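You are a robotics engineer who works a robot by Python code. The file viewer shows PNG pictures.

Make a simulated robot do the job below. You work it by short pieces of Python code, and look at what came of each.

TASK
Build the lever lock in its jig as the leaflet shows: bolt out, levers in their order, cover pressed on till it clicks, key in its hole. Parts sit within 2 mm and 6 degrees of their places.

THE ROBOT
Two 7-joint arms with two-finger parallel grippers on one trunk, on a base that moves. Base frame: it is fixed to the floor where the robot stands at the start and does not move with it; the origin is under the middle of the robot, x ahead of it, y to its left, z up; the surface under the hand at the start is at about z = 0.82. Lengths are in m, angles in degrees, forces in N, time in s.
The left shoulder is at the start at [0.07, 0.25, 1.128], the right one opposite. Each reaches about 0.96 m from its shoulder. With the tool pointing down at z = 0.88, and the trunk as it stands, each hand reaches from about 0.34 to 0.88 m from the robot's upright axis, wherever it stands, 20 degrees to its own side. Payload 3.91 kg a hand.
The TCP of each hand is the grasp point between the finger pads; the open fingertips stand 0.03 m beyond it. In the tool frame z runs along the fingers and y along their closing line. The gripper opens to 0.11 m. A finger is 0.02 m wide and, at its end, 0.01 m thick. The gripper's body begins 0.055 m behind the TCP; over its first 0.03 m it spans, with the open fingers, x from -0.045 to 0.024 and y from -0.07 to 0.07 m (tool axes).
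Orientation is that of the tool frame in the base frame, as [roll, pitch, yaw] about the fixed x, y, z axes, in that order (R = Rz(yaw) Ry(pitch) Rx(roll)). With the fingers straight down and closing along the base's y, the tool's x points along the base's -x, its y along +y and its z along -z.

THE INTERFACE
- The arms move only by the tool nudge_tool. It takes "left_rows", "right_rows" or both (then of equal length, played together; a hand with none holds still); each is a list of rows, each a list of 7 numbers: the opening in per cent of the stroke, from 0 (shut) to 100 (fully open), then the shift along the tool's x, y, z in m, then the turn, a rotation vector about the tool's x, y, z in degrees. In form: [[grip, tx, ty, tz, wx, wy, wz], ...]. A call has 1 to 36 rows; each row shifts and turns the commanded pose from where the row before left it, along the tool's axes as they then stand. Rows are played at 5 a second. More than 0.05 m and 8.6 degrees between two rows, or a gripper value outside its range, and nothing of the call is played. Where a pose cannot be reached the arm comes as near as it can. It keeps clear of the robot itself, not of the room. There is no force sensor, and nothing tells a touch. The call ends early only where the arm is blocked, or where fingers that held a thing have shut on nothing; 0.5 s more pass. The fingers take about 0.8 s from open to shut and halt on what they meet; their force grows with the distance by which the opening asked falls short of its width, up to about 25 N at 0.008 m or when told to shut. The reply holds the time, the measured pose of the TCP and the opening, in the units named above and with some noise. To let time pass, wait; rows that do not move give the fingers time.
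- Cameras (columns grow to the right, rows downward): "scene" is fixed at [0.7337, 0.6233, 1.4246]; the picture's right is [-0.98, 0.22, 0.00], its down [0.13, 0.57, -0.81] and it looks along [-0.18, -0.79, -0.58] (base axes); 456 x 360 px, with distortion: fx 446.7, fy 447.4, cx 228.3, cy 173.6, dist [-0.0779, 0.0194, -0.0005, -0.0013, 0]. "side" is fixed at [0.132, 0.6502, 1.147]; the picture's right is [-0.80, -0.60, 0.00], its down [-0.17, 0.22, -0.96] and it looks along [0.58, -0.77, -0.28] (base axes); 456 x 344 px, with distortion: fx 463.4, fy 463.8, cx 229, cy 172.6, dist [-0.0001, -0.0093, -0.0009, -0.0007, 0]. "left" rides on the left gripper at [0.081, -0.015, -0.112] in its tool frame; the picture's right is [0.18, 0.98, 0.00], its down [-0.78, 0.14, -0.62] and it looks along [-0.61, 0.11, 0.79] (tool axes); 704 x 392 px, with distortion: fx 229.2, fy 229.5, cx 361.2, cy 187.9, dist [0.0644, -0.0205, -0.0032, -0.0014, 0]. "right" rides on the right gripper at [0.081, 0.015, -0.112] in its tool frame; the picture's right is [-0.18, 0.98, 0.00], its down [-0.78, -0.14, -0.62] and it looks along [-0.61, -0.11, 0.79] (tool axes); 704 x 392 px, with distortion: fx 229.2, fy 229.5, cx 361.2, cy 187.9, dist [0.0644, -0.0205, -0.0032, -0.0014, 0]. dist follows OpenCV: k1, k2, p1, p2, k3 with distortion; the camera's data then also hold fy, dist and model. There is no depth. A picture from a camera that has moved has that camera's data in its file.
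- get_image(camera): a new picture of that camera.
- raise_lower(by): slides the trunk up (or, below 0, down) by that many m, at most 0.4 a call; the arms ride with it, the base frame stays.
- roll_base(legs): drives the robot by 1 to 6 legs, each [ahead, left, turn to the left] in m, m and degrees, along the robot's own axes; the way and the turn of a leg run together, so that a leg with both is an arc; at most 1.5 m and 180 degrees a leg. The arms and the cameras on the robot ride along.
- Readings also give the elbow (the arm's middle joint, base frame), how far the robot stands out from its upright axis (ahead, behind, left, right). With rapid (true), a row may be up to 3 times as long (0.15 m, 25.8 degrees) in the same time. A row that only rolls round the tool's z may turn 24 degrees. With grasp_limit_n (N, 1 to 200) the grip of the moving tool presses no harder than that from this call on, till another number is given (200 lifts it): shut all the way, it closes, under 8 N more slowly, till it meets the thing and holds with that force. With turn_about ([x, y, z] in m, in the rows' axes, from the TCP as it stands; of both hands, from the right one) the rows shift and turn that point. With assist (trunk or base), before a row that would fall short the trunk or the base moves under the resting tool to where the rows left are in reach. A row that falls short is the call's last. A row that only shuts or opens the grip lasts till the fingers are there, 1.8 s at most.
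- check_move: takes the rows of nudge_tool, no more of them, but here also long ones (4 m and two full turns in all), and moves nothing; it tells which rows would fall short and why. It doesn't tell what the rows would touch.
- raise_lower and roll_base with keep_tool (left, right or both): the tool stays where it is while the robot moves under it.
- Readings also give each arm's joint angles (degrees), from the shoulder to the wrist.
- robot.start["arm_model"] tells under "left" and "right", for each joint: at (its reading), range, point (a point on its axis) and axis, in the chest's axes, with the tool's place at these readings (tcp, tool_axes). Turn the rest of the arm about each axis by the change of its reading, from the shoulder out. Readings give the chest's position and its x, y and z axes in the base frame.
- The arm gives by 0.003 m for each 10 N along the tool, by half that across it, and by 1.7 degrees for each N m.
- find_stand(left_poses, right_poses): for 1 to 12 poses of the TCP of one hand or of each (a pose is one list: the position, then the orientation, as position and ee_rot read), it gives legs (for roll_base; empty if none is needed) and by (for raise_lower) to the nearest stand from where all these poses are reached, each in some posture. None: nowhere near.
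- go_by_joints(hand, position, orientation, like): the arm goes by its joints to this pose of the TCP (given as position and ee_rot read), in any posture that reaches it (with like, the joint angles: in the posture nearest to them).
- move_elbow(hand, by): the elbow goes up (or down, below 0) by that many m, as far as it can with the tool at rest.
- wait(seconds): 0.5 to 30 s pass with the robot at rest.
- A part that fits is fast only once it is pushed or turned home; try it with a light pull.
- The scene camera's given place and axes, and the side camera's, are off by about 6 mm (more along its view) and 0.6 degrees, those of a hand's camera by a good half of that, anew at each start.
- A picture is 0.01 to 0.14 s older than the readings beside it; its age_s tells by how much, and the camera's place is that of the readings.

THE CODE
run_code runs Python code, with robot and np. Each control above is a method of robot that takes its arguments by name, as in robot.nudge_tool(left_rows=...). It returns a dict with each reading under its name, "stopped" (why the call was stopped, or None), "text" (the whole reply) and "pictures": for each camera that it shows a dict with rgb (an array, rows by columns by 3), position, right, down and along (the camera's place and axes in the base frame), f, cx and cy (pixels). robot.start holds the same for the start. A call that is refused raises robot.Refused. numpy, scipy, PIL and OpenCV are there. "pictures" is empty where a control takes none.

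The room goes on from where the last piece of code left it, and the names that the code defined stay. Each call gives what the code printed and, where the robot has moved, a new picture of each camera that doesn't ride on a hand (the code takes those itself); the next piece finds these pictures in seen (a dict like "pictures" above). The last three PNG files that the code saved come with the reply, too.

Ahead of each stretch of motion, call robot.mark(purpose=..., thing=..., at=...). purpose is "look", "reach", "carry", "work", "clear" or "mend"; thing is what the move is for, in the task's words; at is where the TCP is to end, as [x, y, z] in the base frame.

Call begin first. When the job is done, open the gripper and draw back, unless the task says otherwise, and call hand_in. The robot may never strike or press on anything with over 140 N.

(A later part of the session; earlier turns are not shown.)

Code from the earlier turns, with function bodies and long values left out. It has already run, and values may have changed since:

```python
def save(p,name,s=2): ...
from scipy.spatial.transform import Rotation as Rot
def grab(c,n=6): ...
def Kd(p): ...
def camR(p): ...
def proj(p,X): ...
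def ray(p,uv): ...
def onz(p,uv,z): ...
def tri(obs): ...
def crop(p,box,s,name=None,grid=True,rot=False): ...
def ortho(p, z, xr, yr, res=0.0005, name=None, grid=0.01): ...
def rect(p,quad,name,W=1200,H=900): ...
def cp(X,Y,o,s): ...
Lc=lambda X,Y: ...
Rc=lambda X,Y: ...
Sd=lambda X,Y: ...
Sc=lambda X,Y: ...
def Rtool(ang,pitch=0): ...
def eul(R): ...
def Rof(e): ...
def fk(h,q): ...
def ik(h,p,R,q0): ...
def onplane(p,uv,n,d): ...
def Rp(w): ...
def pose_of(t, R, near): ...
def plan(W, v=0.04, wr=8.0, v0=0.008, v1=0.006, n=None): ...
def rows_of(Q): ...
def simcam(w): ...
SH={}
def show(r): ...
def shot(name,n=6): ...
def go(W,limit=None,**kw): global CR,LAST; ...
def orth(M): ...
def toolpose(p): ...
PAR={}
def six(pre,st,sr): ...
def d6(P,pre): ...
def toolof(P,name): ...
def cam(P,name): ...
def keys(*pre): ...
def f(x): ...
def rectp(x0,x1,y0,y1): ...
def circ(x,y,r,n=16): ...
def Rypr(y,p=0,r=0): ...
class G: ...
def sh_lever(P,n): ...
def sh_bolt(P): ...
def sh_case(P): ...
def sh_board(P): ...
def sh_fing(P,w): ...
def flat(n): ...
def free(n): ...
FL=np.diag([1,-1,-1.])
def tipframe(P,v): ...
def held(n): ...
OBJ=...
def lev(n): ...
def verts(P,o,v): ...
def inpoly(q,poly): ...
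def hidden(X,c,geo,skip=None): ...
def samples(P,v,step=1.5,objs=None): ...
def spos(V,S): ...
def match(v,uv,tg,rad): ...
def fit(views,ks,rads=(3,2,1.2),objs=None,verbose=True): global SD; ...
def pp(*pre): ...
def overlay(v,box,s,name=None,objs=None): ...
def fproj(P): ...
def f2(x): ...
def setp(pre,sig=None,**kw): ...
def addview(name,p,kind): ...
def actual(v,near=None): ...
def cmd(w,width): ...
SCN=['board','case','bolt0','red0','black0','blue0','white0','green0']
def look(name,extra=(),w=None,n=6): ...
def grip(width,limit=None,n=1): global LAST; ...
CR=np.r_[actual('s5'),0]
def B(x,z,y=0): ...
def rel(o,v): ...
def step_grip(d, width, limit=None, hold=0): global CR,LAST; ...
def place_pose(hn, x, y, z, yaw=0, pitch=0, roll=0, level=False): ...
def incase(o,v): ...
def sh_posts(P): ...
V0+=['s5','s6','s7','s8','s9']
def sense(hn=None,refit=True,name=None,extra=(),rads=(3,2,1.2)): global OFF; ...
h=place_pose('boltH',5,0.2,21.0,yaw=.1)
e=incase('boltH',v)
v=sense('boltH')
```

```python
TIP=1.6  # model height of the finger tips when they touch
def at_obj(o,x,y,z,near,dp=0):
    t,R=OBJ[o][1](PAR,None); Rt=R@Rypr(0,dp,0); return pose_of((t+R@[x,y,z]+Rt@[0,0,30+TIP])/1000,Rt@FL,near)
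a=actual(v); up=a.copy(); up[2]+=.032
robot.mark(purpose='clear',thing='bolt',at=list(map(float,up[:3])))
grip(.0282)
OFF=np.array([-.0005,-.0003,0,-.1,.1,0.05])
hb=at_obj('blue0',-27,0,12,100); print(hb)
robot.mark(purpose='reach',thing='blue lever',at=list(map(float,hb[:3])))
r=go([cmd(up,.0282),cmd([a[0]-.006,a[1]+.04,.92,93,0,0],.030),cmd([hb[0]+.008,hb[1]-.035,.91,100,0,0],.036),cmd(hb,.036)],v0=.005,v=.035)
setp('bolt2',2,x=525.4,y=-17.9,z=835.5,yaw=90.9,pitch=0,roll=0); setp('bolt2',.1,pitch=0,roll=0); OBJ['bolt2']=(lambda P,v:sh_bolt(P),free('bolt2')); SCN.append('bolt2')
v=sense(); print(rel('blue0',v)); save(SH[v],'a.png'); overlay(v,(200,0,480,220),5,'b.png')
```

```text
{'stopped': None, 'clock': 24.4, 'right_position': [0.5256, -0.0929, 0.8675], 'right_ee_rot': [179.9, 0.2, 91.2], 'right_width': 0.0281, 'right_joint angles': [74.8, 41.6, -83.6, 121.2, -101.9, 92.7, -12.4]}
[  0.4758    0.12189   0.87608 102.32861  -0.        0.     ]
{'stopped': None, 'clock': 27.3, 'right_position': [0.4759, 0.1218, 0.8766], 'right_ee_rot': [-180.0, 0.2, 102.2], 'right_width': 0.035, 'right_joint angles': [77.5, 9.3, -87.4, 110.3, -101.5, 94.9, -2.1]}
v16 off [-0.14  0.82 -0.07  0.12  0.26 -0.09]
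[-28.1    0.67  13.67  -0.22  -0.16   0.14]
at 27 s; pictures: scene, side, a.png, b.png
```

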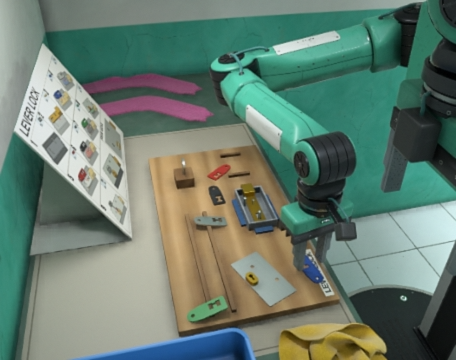

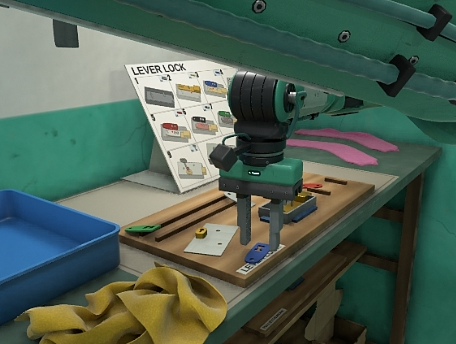

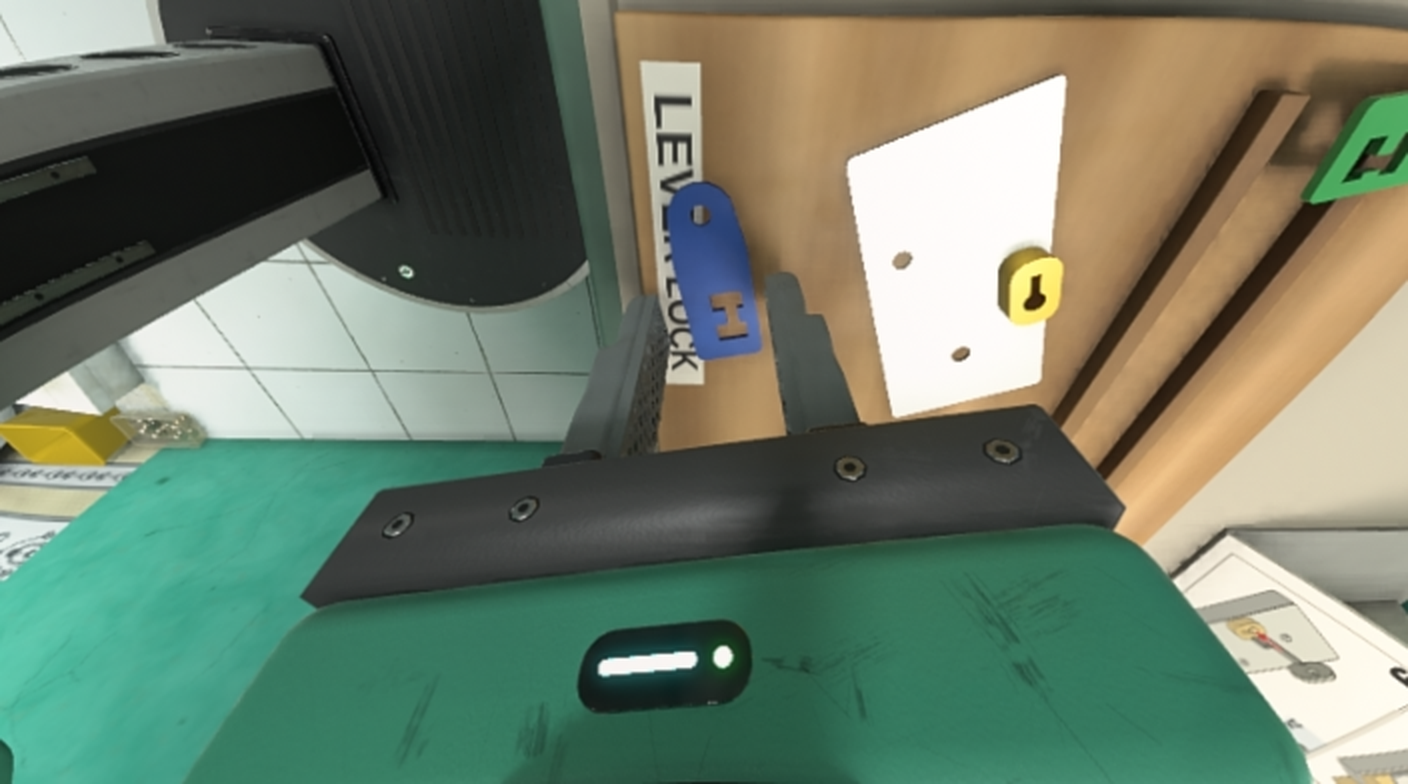

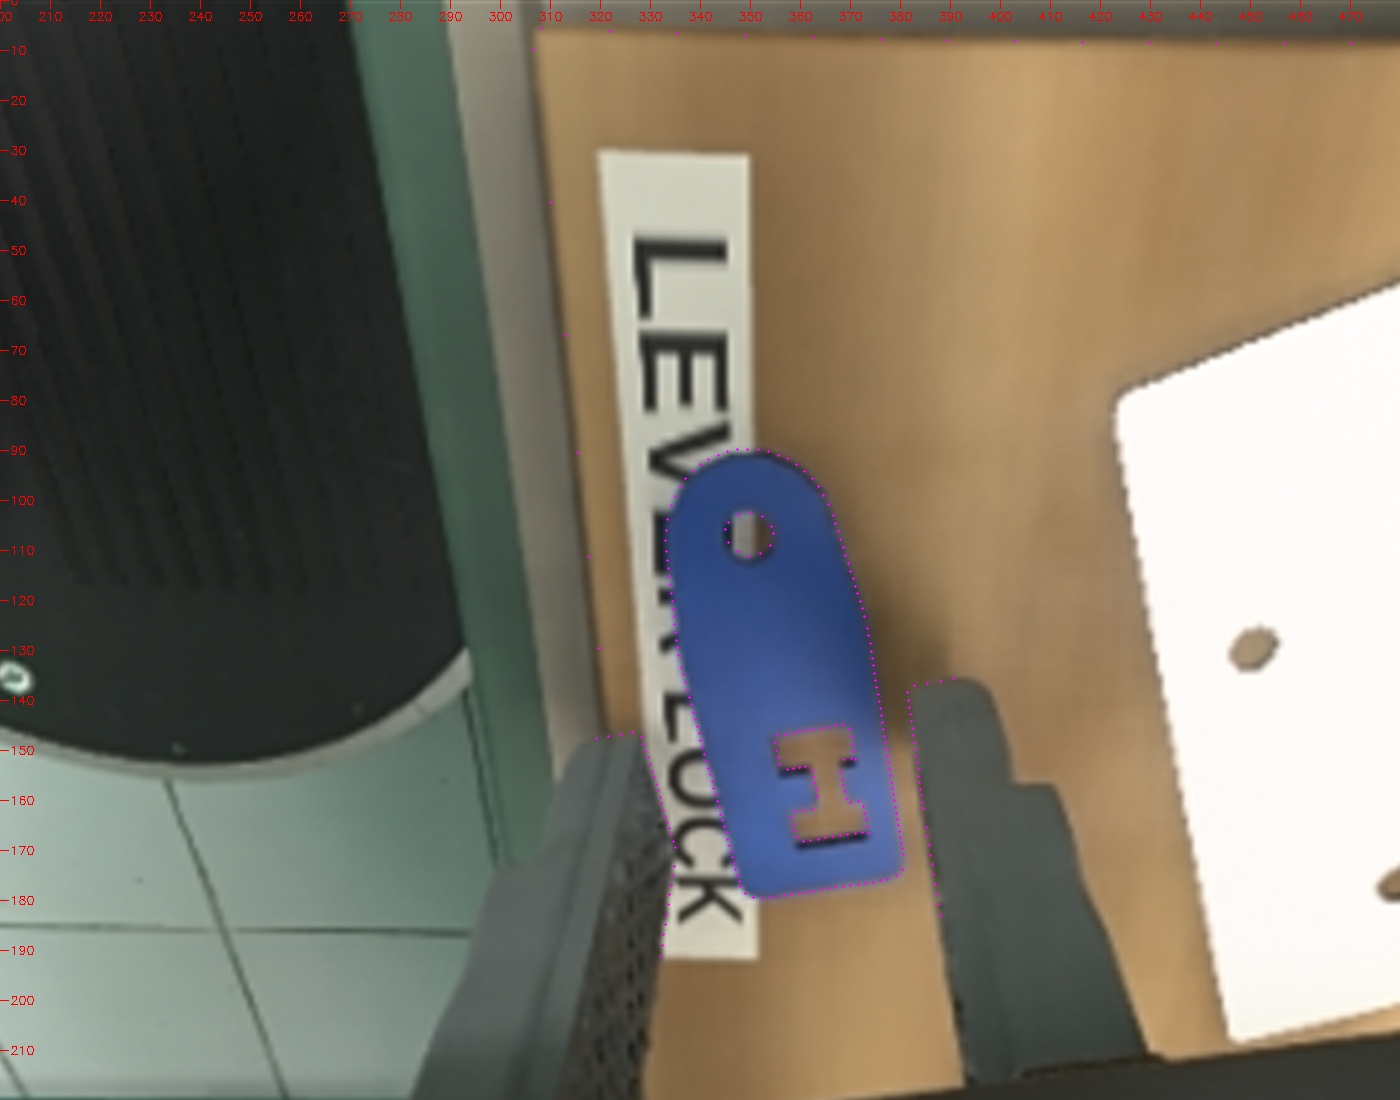

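```python
g=at_obj('blue0',-26,0,-.8,100)
robot.mark(purpose='reach',thing='blue lever',at=list(map(float,g[:3])))
r=go([cmd(g,.032)],v=.006,v0=.004,v1=.0015)
v=sense(); e=rel('blue0',v); print(e)
def take(n,v):
    o=n+'0'; t,R=OBJ[o][1](PAR,v); a,A=tipframe(PAR,v); d=(t-a)@A; e=Rot.from_matrix(A.T@R).as_euler('ZYX',degrees=True)
    setp(n+'H',2,x=d[0],y=0,yaw=0); setp(n+'H',.4,z=d[2],pitch=-e[1],roll=e[2]); OBJ[n+'H']=(OBJ[o][0],held(n+'H')); SCN.remove(o)
if e[2]<2.1 and abs(e[1])<1.5:
    r=step_grip([0,0,0,0,0,0],0,hold=1); take('blue',v)
    robot.mark(purpose='carry',thing='blue lever',at=[.526,-.047,.89])
    OFF[2]=0; u=g.copy(); u[2]+=.015
    r=go([cmd(u,0)],v=.008,v0=.002,v1=.005)
    v=sense('blueH')
overlay(v,(280,60,420,200),9,'b.png')
```

```text
{'stopped': None, 'clock': 28.4, 'right_position': [0.476, 0.1222, 0.8654], 'right_ee_rot': [179.9, -0.2, 102.7], 'right_width': 0.0315, 'right_joint angles': [76.6, 9.3, -88.3, 110.0, -102.9, 93.7, -2.8]}
v17 off [ 0.25  0.84 -1.4  -0.19  0.04 -0.09]
[-25.82   0.38   2.14   0.31   0.22  -0.01]
at 28 s; pictures: scene, side, b.png
```

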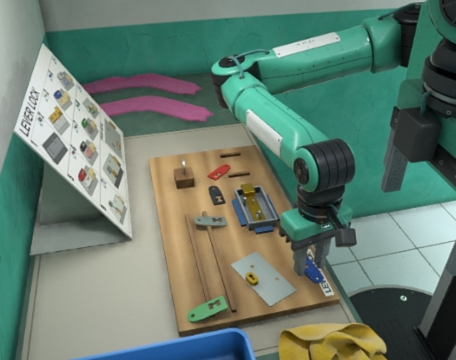

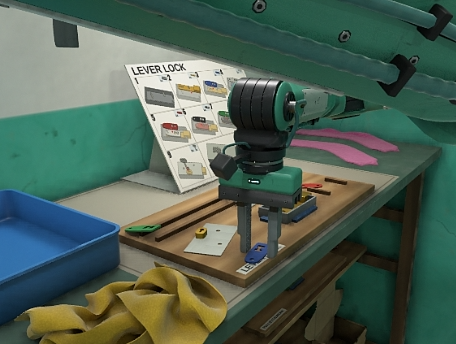

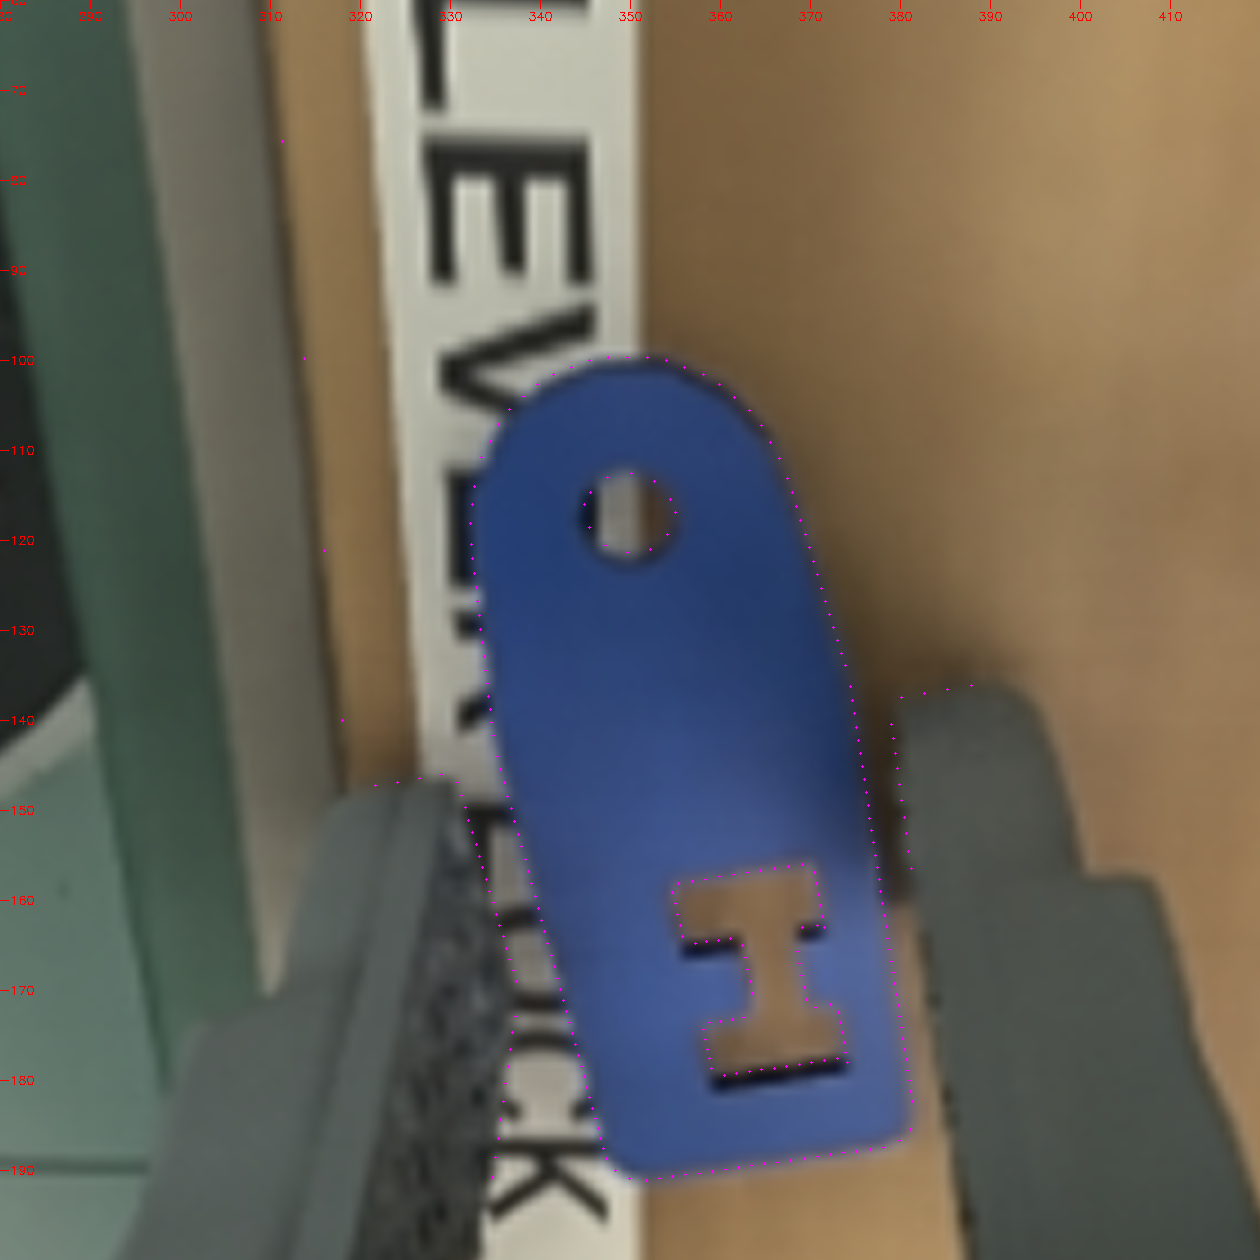

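```python
r=step_grip([0,0,-.0006,0,0,0],0,hold=1); take('blue',v)
v=sense('blueH'); print(rel('blue0',v))
if .023<r['right_width']<.028:
    robot.mark(purpose='carry',thing='blue lever',at=[.526,-.047,.89])
    OFF[2]=0; u=g.copy(); u[2]+=.015
    r=go([cmd(u,0)],v=.008,v0=.002,v1=.005)
    v=sense('blueH')
overlay(v,(280,60,420,200),9,'b.png')
```

```text
{'stopped': None, 'clock': 29.3, 'right_position': [0.475, 0.1255, 0.8652], 'right_ee_rot': [-180.0, 0.0, 102.7], 'right_width': 0.0256, 'right_joint angles': [76.7, 9.1, -88.3, 109.7, -102.8, 93.9, -2.8]}
blueH x=25.20(0.13) y=-0.11(0.08) yaw=-0.33(0.15) z=-2.35(0.31) pitch=-0.12(0.24) roll=0.07(0.37)
v18 off [ 0.23 -1.95 -1.8  -0.16  0.2  -0.04]
in case [172.52  53.43  -0.39  11.47  -0.06   0.02]
[-23.18  -0.25   1.93   0.28   0.06  -0.05]
{'stopped': None, 'clock': 30.6, 'right_position': [0.4763, 0.1221, 0.8801], 'right_ee_rot': [-180.0, -0.1, 102.3], 'right_width': 0.0255, 'right_joint angles': [77.7, 9.4, -87.1, 110.3, -101.2, 94.8, -2.2]}
blueH x=25.26(0.15) y=-0.18(0.09) yaw=-0.43(0.16) z=-2.25(0.32) pitch=-0.16(0.24) roll=0.03(0.37)
v19 off [-0.11 -0.06 -0.43  0.08  0.08 -0.05]
in case [168.    52.55  14.03  10.84  -0.03   0.04]
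at 31 s; pictures: scene, side, b.png
```

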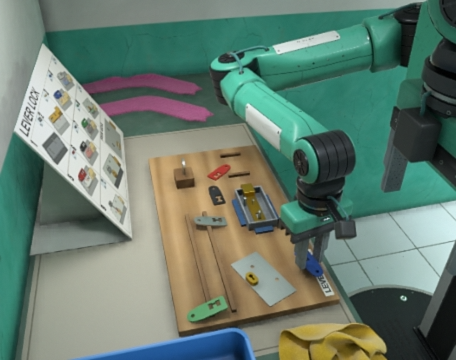

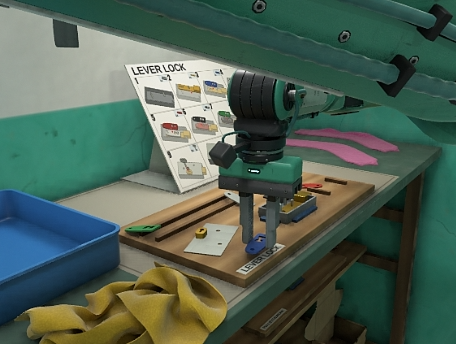

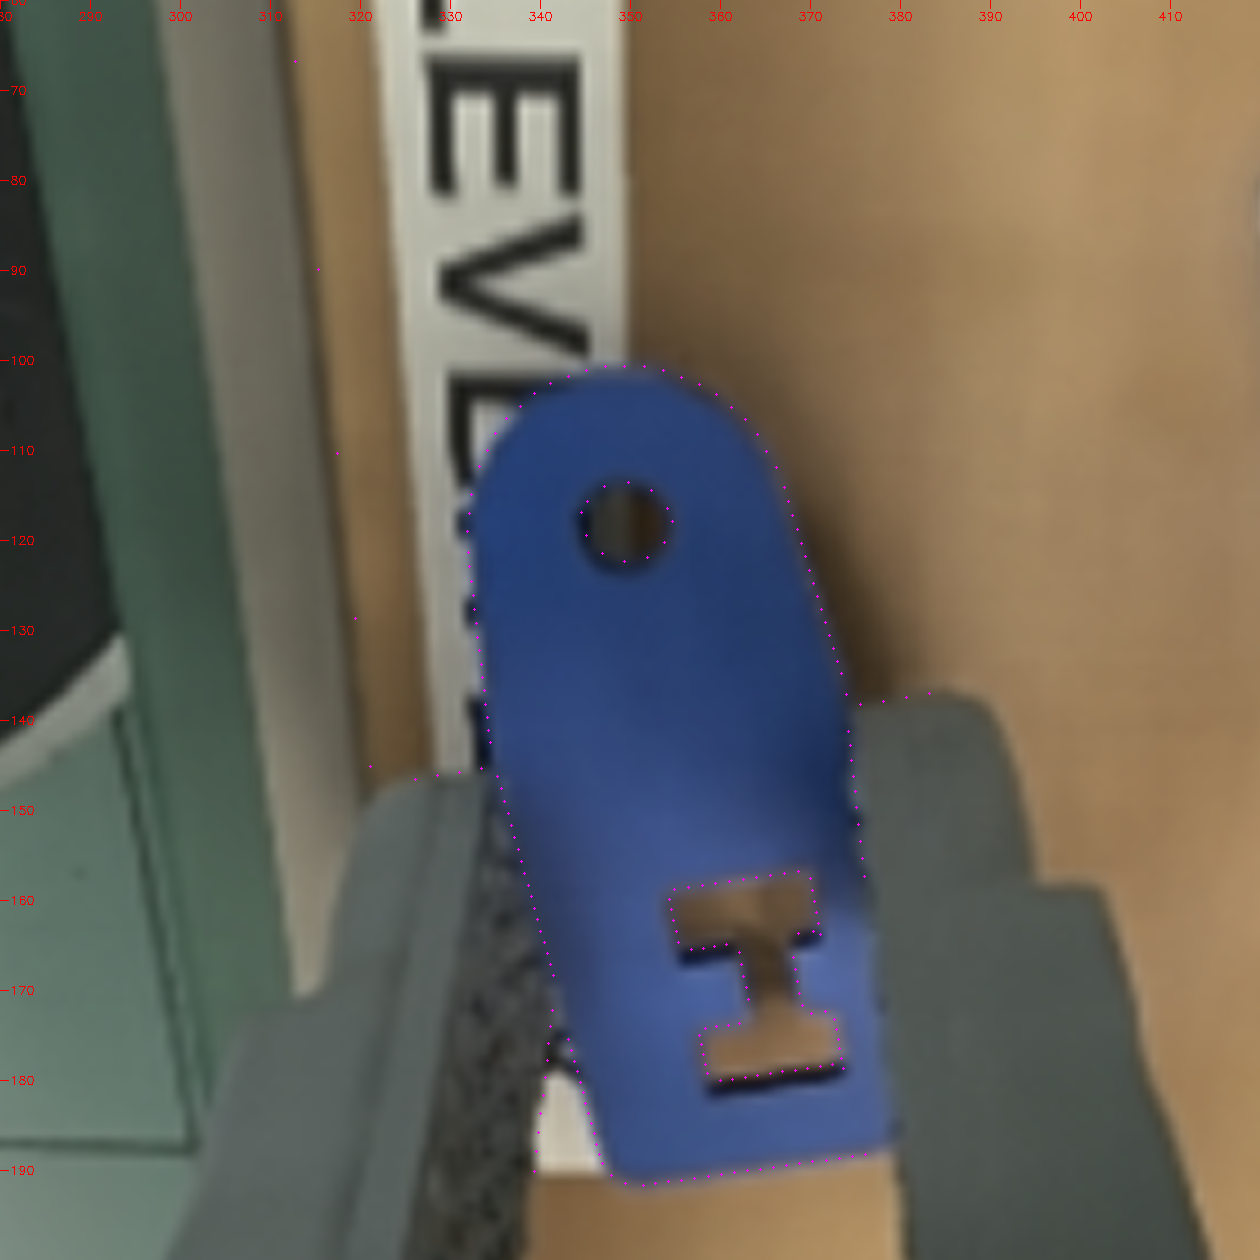

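```python
OFFC=np.array([-.0006,-.0002,.0002,-.1,.1,.08])
a=actual(v); h=place_pose('blueH',0,0,27.5,yaw=-1.3,level=True); OFF=OFFC.copy()
robot.mark(purpose='carry',thing='blue lever',at=list(map(float,h[:3])))
r=go([cmd([a[0]+.006,a[1]-.02,.90,100,0,0],0),cmd([h[0]-.005,h[1]+.03,.905,h[3]+1,0,0],0),cmd(h,0)],v=.028,v0=.006,v1=.003)
v=sense('blueH'); fit([v],keys('bolt2'),objs=['bolt2']); print(incase('bolt2',v))
overlay(v,(280,60,420,200),9,'b.png'); overlay(v,(200,0,560,230),4,'a.png')
```

```text
{'stopped': None, 'clock': 33.0, 'right_position': [0.5258, -0.0461, 0.8914], 'right_ee_rot': [-179.9, 0.0, 90.1], 'right_width': 0.0255, 'right_joint angles': [77.8, 34.6, -83.2, 119.3, -99.0, 94.7, -6.4]}
blueH x=25.32(0.14) y=-0.01(0.09) yaw=-0.15(0.15) z=-2.16(0.32) pitch=-0.34(0.25) roll=0.09(0.38)
v20 off [-0.47 -0.64  0.35  0.02  0.29 -0.01]
in case [ 0.4   0.28 27.36 -1.14 -0.53  0.17]
n 75 median|r| 0.067
[ 3.17  0.24  2.79  0.05 -0.    0.  ]
at 33 s; pictures: scene, side, b.png, a.png
```

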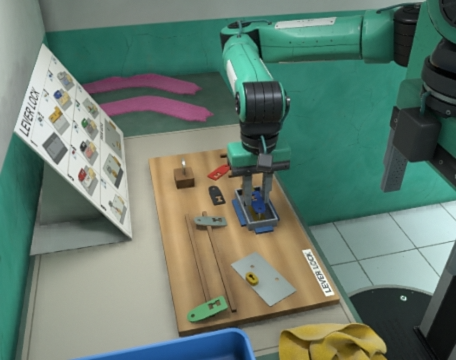

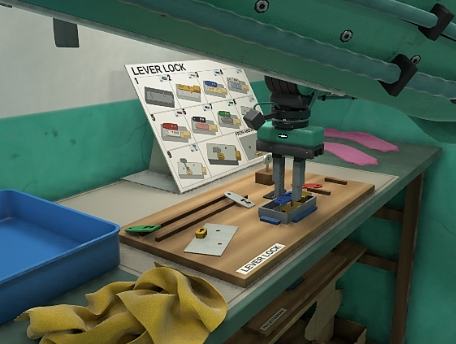

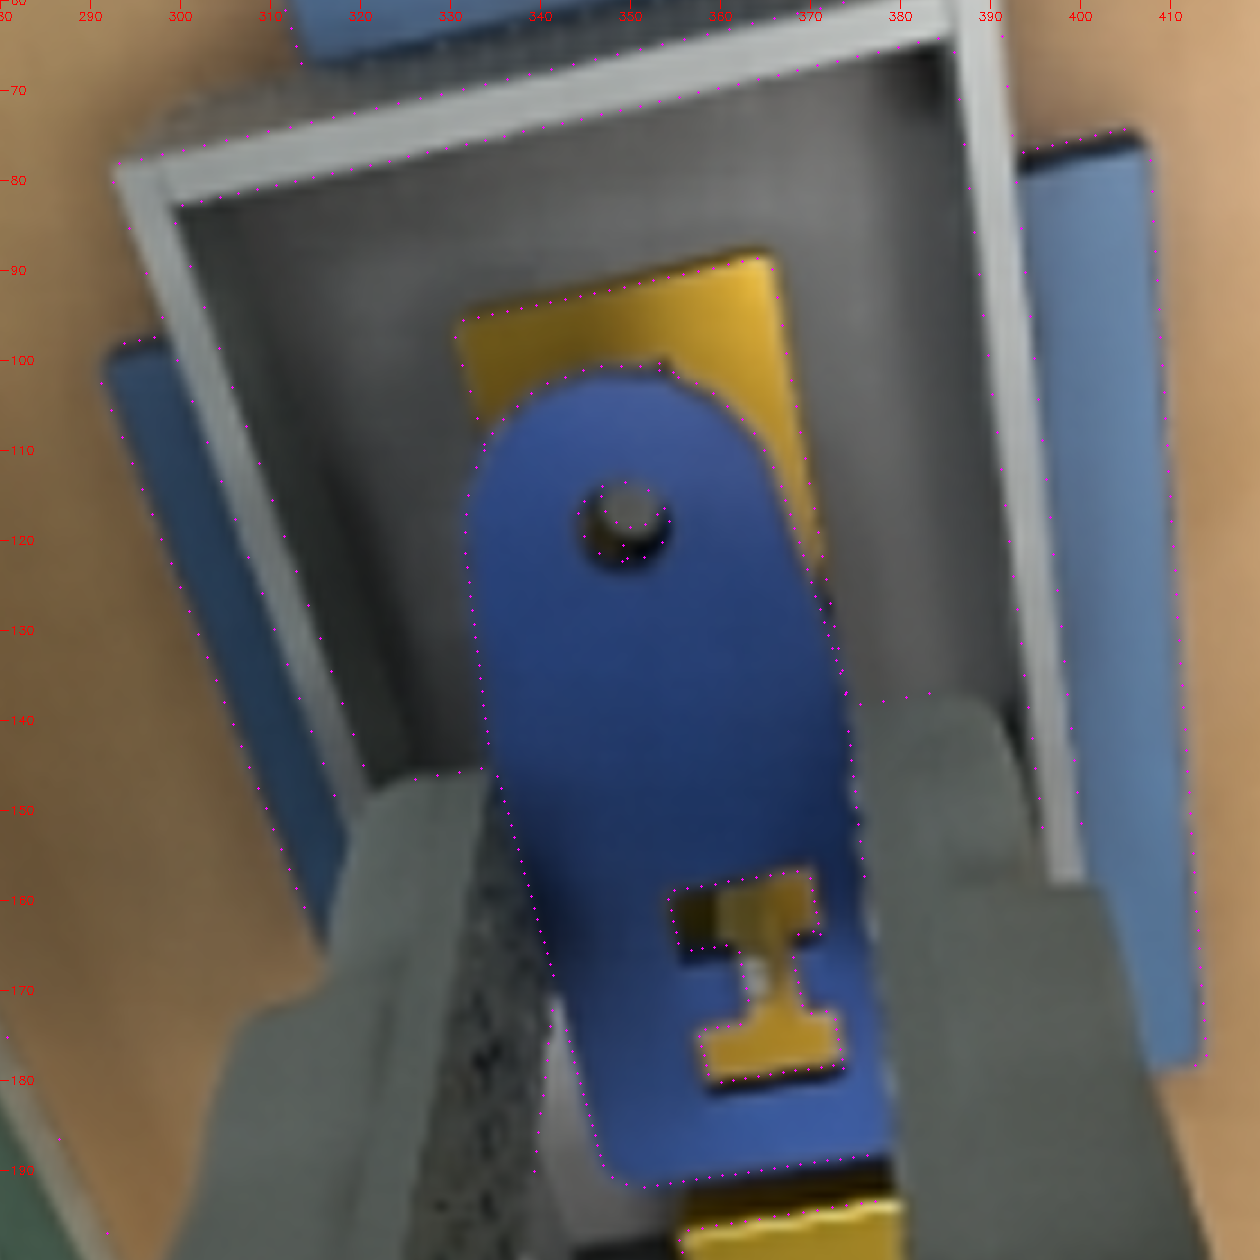

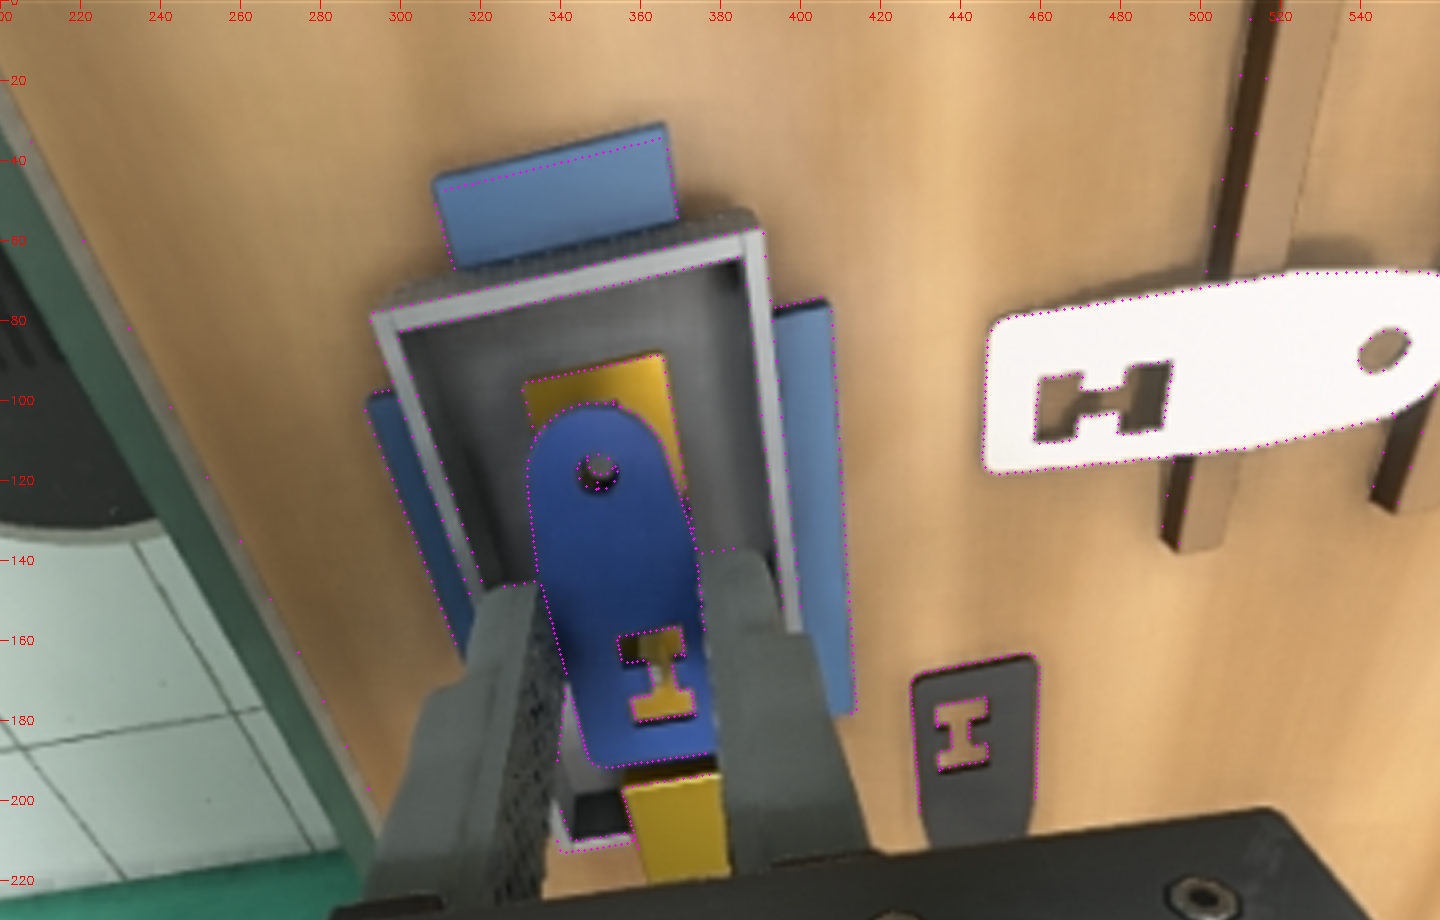

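```python
def sh_case(P):
    g=G(P,'C') # origin pivot, +x away from notch
    o=np.array([[-g.l,-g.w],[g.e,-g.w],[g.e,g.w],[-g.l,g.w],[-g.l,g.n],[-g.l+g.t,g.n],[-g.l+g.t,g.w-g.t],[g.e-g.t,g.w-g.t],[g.e-g.t,-g.w+g.t],[-g.l+g.t,-g.w+g.t],[-g.l+g.t,-g.n],[-g.l,-g.n]])
    m=(g.e-g.l)/2+g.jx; y=g.jy
    return [([o],g.f,g.h,'top'),([rectp(-g.l,g.e,-g.w,g.w)],0,g.f,None),([circ(g.px,g.py,g.pr,12)],g.f,g.ph-1,None),([circ(-g.qx,-g.qy,g.pr,12)],g.f,g.ph-1,None),
      ([rectp(m-g.jl,m+g.jl,g.w+.3,g.w+g.jw+y)],0,g.jh,'jig'),([rectp(m-g.jl,m+g.jl,-g.w-g.jw+y,-g.w-.3)],0,g.jh,'jig'),([rectp(g.e+.3,g.e+g.je+g.jx,-g.js+y,g.js+y)],0,g.jh,'jig'),([rectp(-g.l-g.je+g.jx,-g.l-.3,-g.js+y,g.js+y)],0,g.jk,'jig')]
setp('C',1,jx=0,jy=0,je=12.5); setp('C',1.5,ph=24.2,qx=48); setp('C',.3,px=0,py=0)
V0+=['v12','v15','v16','v20']
fit(V0,list(PAR),rads=(1.5,1.2,1)); pp('he','z','B','case','C','blueH','F','L','white0','green0'); print(incase('blueH','v20'),incase('bolt2','v20'))
overlay('v20',(320,95,380,145),20,'b.png'); overlay('v15',(300,10,400,145),9,'a.png')
```

```text
n 14216 median|r| 0.124
he x=-4.61(0.14) y=1.52(0.12) z=4.56(0.16) a=-0.07(0.04) b=-0.12(0.04) c=-0.19(0.04)
z b=832.35(0.23)
B h0=74.14(0.10) h1=103.62(0.16) e=5.70(0.05) w=12.08(0.02) sl=19.75(0.06) sw=3.41(0.02) hh=15.12(0.13) sx=47.80(0.10) sy=0.00(2.00) sh=15.50(0.10) t=2.92(0.13)
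case x=525.64(0.21) y=-21.67(0.24) yaw=90.81(0.05)
C l=85.57(0.15) e=26.00(0.05) w=28.91(0.03) t=2.95(0.02) n=12.84(0.26) h=19.40(0.08) jl=40.56(0.07) jw=10.59(0.04) js=17.71(0.09) jh=5.78(0.15) jk=2.03(0.22) px=0.13(0.10) py=-0.04(0.09) qx=47.63(0.29) qy=17.07(0.10) pr=3.00(2.00) ph=24.95(0.59) f=3.00(0.30) pt=2.11(0.04) jx=0.06(0.06) jy=-0.09(0.03) je=12.73(0.07)
blueH x=25.28(0.17) y=-0.05(0.09) yaw=-0.13(0.16) z=-2.16(0.33) pitch=-0.37(0.25) roll=0.09(0.38)
F x=9.61(0.07) dw=0.24(0.04) t=10.00(1.00)
L r=10.99(0.04) e=-0.94(0.07) k=14.54(0.29) w=13.07(0.02) l=56.04(0.07) h=3.23(0.03) g0=28.15(0.06) g1=34.79(0.07) g2=41.08(0.07) g3=47.76(0.07) ga=8.35(0.03) gb=-2.86(0.03) gw=2.14(0.03) t=2.27(0.05)
white0 x=645.73(0.21) y=-30.72(0.21) z=845.91(0.25) yaw=0.68(0.09) pitch=13.53(0.17) roll=-0.28(0.32)
green0 x=690.54(0.37) y=178.78(0.38) z=834.89(0.30) yaw=7.01(0.29) pitch=-15.05(0.18) roll=1.36(0.36)
[ 0.48  0.27 27.41 -1.03 -0.46  0.18] [3.26 0.25 2.77 0.19 0.   0.  ]
at 33 s; pictures: b.png, a.png
```

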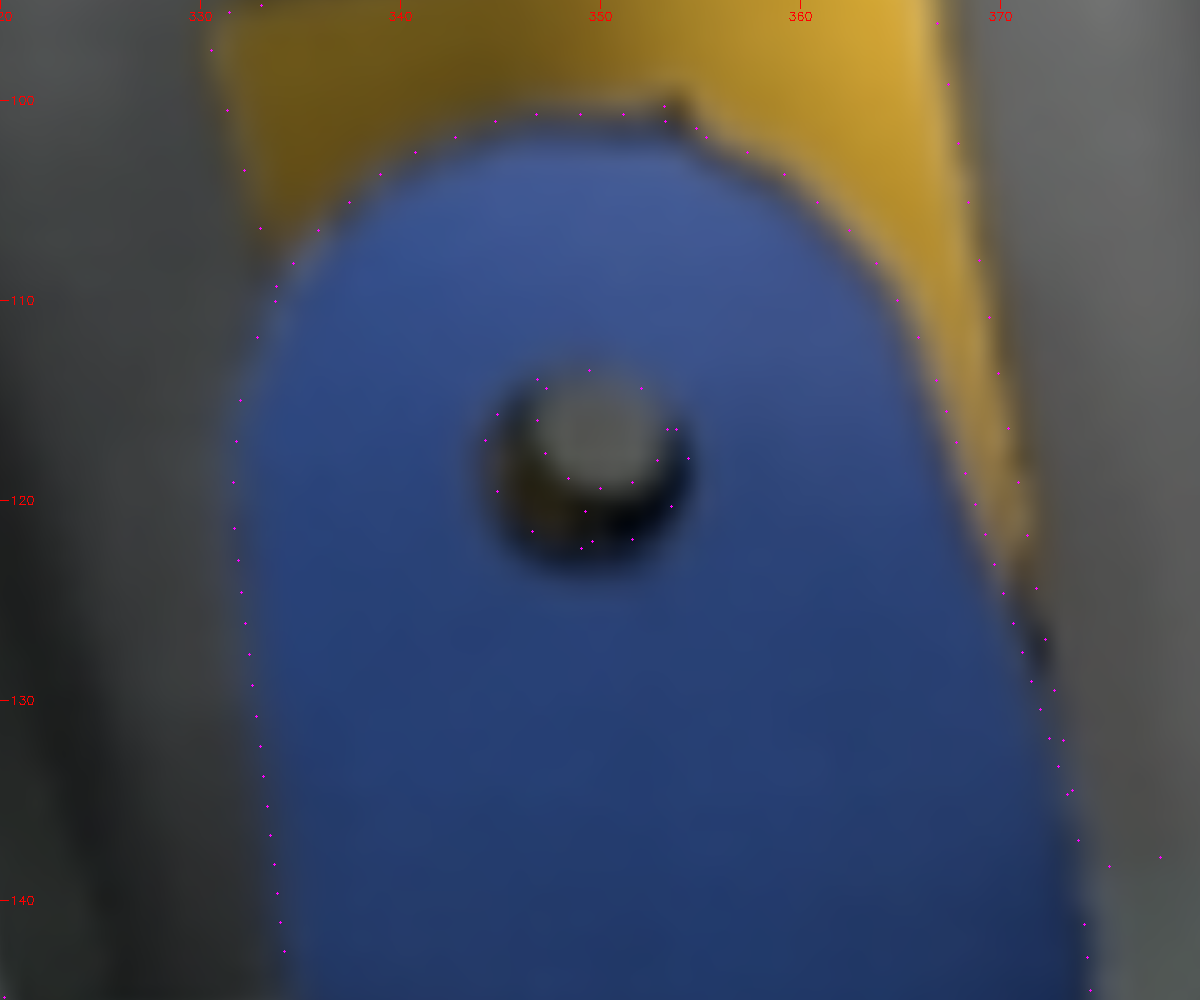

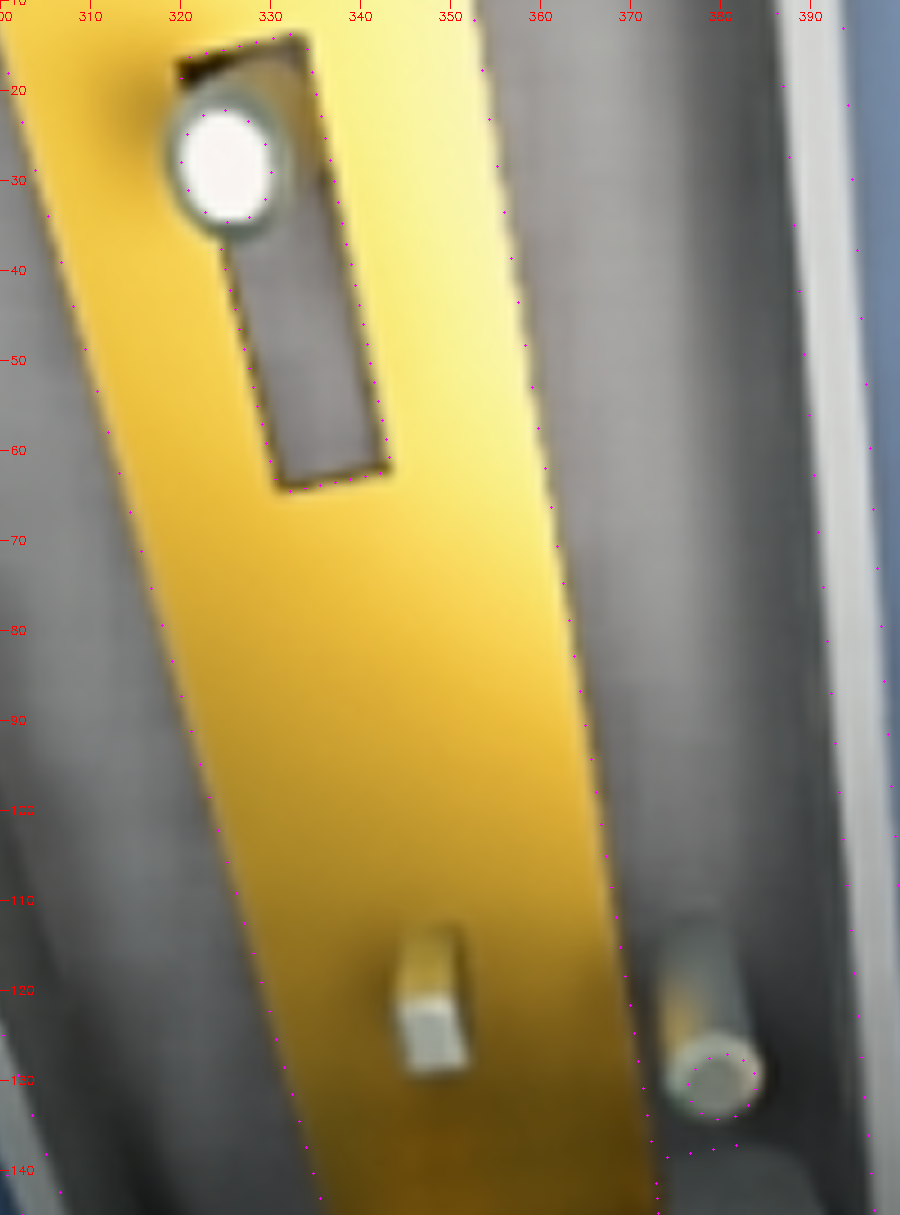

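```python
OFF=CR[:6]-actual('v20')
robot.mark(purpose='carry',thing='blue lever',at=list(map(float,place_pose('blueH',0,0,6,level=True)[:3])))
r=go([cmd(place_pose('blueH',.2,.1,21.0,yaw=-1.2,level=True),0)],v=.002,v0=.0015,v1=.0015)
v=sense('blueH'); overlay(v,(280,60,420,200),9,'b.png')
```

```text
{'stopped': None, 'clock': 34.1, 'right_position': [0.5241, -0.047, 0.8864], 'right_ee_rot': [-179.9, 0.1, 90.1], 'right_width': 0.0255, 'right_joint angles': [77.2, 34.7, -83.6, 119.3, -99.7, 94.3, -6.5]}
blueH x=25.29(0.14) y=0.03(0.08) yaw=-0.05(0.15) z=-2.25(0.32) pitch=-0.39(0.26) roll=0.06(0.38)
v21 off [-0.08 -0.2   0.34 -0.22  0.29 -0.15]
in case [-0.13  0.64 21.01 -0.98 -0.49  0.2 ]
at 34 s; pictures: scene, side, b.png
```

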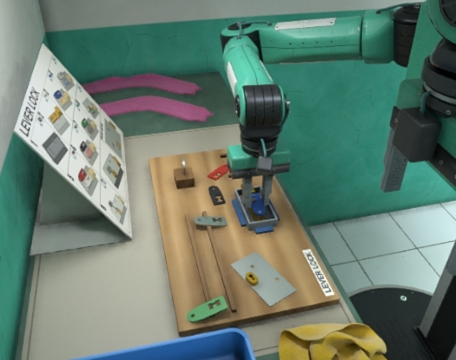

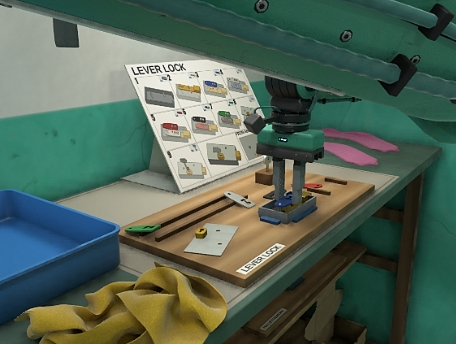

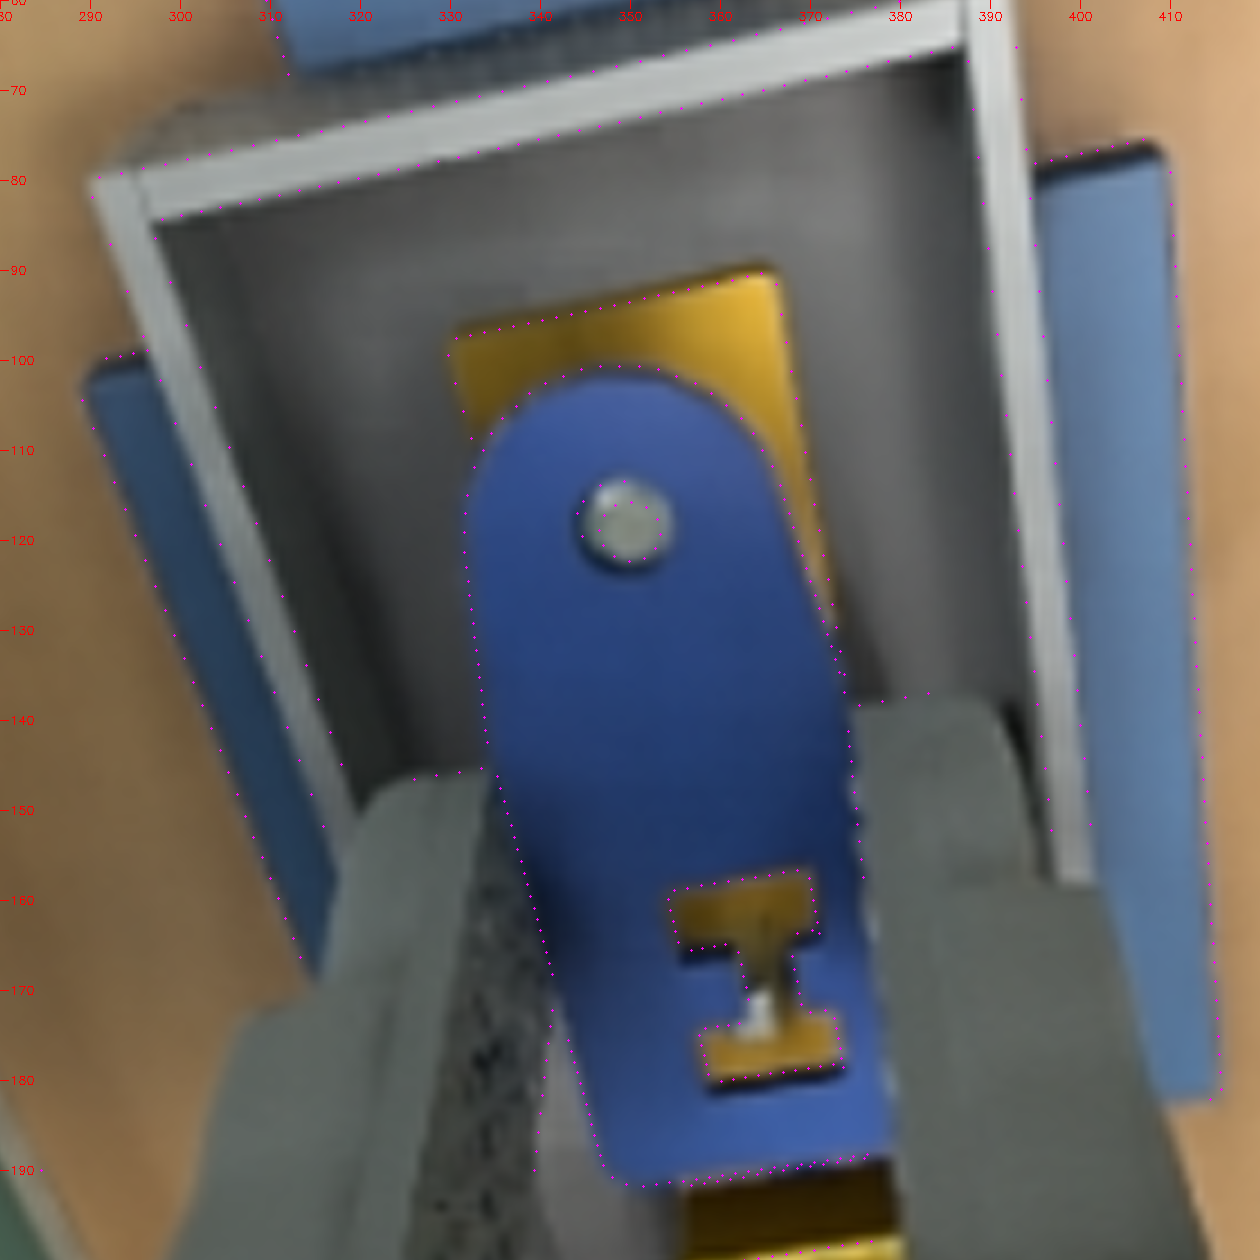

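```python
setp('blueH',2.,pitch=-.3); setp('blueH',1.,z=-2.2)
r=go([cmd(place_pose('blueH',0,.25,13.5,yaw=-.9,level=True),0)],v=.003,v0=.002,v1=.002)
v=sense('blueH'); e=incase('blueH',v); overlay(v,(280,60,420,200),7,'a.png')
if e[2]<14.6 and abs(e[4])<2:
    r=go([cmd(place_pose('blueH',e[0]*.5,e[1]*.4,6.3,yaw=-.3,level=True),0)],v=.003,v0=.002,v1=.0015)
    v=sense('blueH')
overlay(v,(280,60,420,200),7,'b.png')
```

```text
{'stopped': None, 'clock': 34.9, 'right_position': [0.5252, -0.046, 0.8789], 'right_ee_rot': [-179.9, 0.1, 90.1], 'right_width': 0.0255, 'right_joint angles': [76.6, 34.7, -84.0, 119.0, -100.6, 93.8, -6.7]}
blueH x=25.26(0.25) y=-0.08(0.11) yaw=-0.30(0.17) z=-2.20(0.68) pitch=-0.24(0.49) roll=0.02(0.38)
v22 off [-0.27 -0.09  0.02 -0.17  0.36 -0.25]
in case [-0.19 -0.01 13.79 -1.2  -0.3   0.11]
{'stopped': None, 'clock': 36.0, 'right_position': [0.5257, -0.0473, 0.8715], 'right_ee_rot': [179.6, -0.2, 90.6], 'right_width': 0.0255, 'right_joint angles': [75.9, 34.9, -84.5, 119.1, -101.9, 92.9, -7.3]}
blueH x=25.17(0.24) y=-0.14(0.11) yaw=-0.32(0.19) z=-2.70(0.64) pitch=-0.60(0.47) roll=0.03(0.38)
v23 off [ 0.11 -0.02  0.19  0.18  0.11  0.2 ]
in case [-0.1  -0.09  5.73 -0.68 -0.36 -0.42]
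at 36 s; pictures: scene, side, a.png, b.png
```

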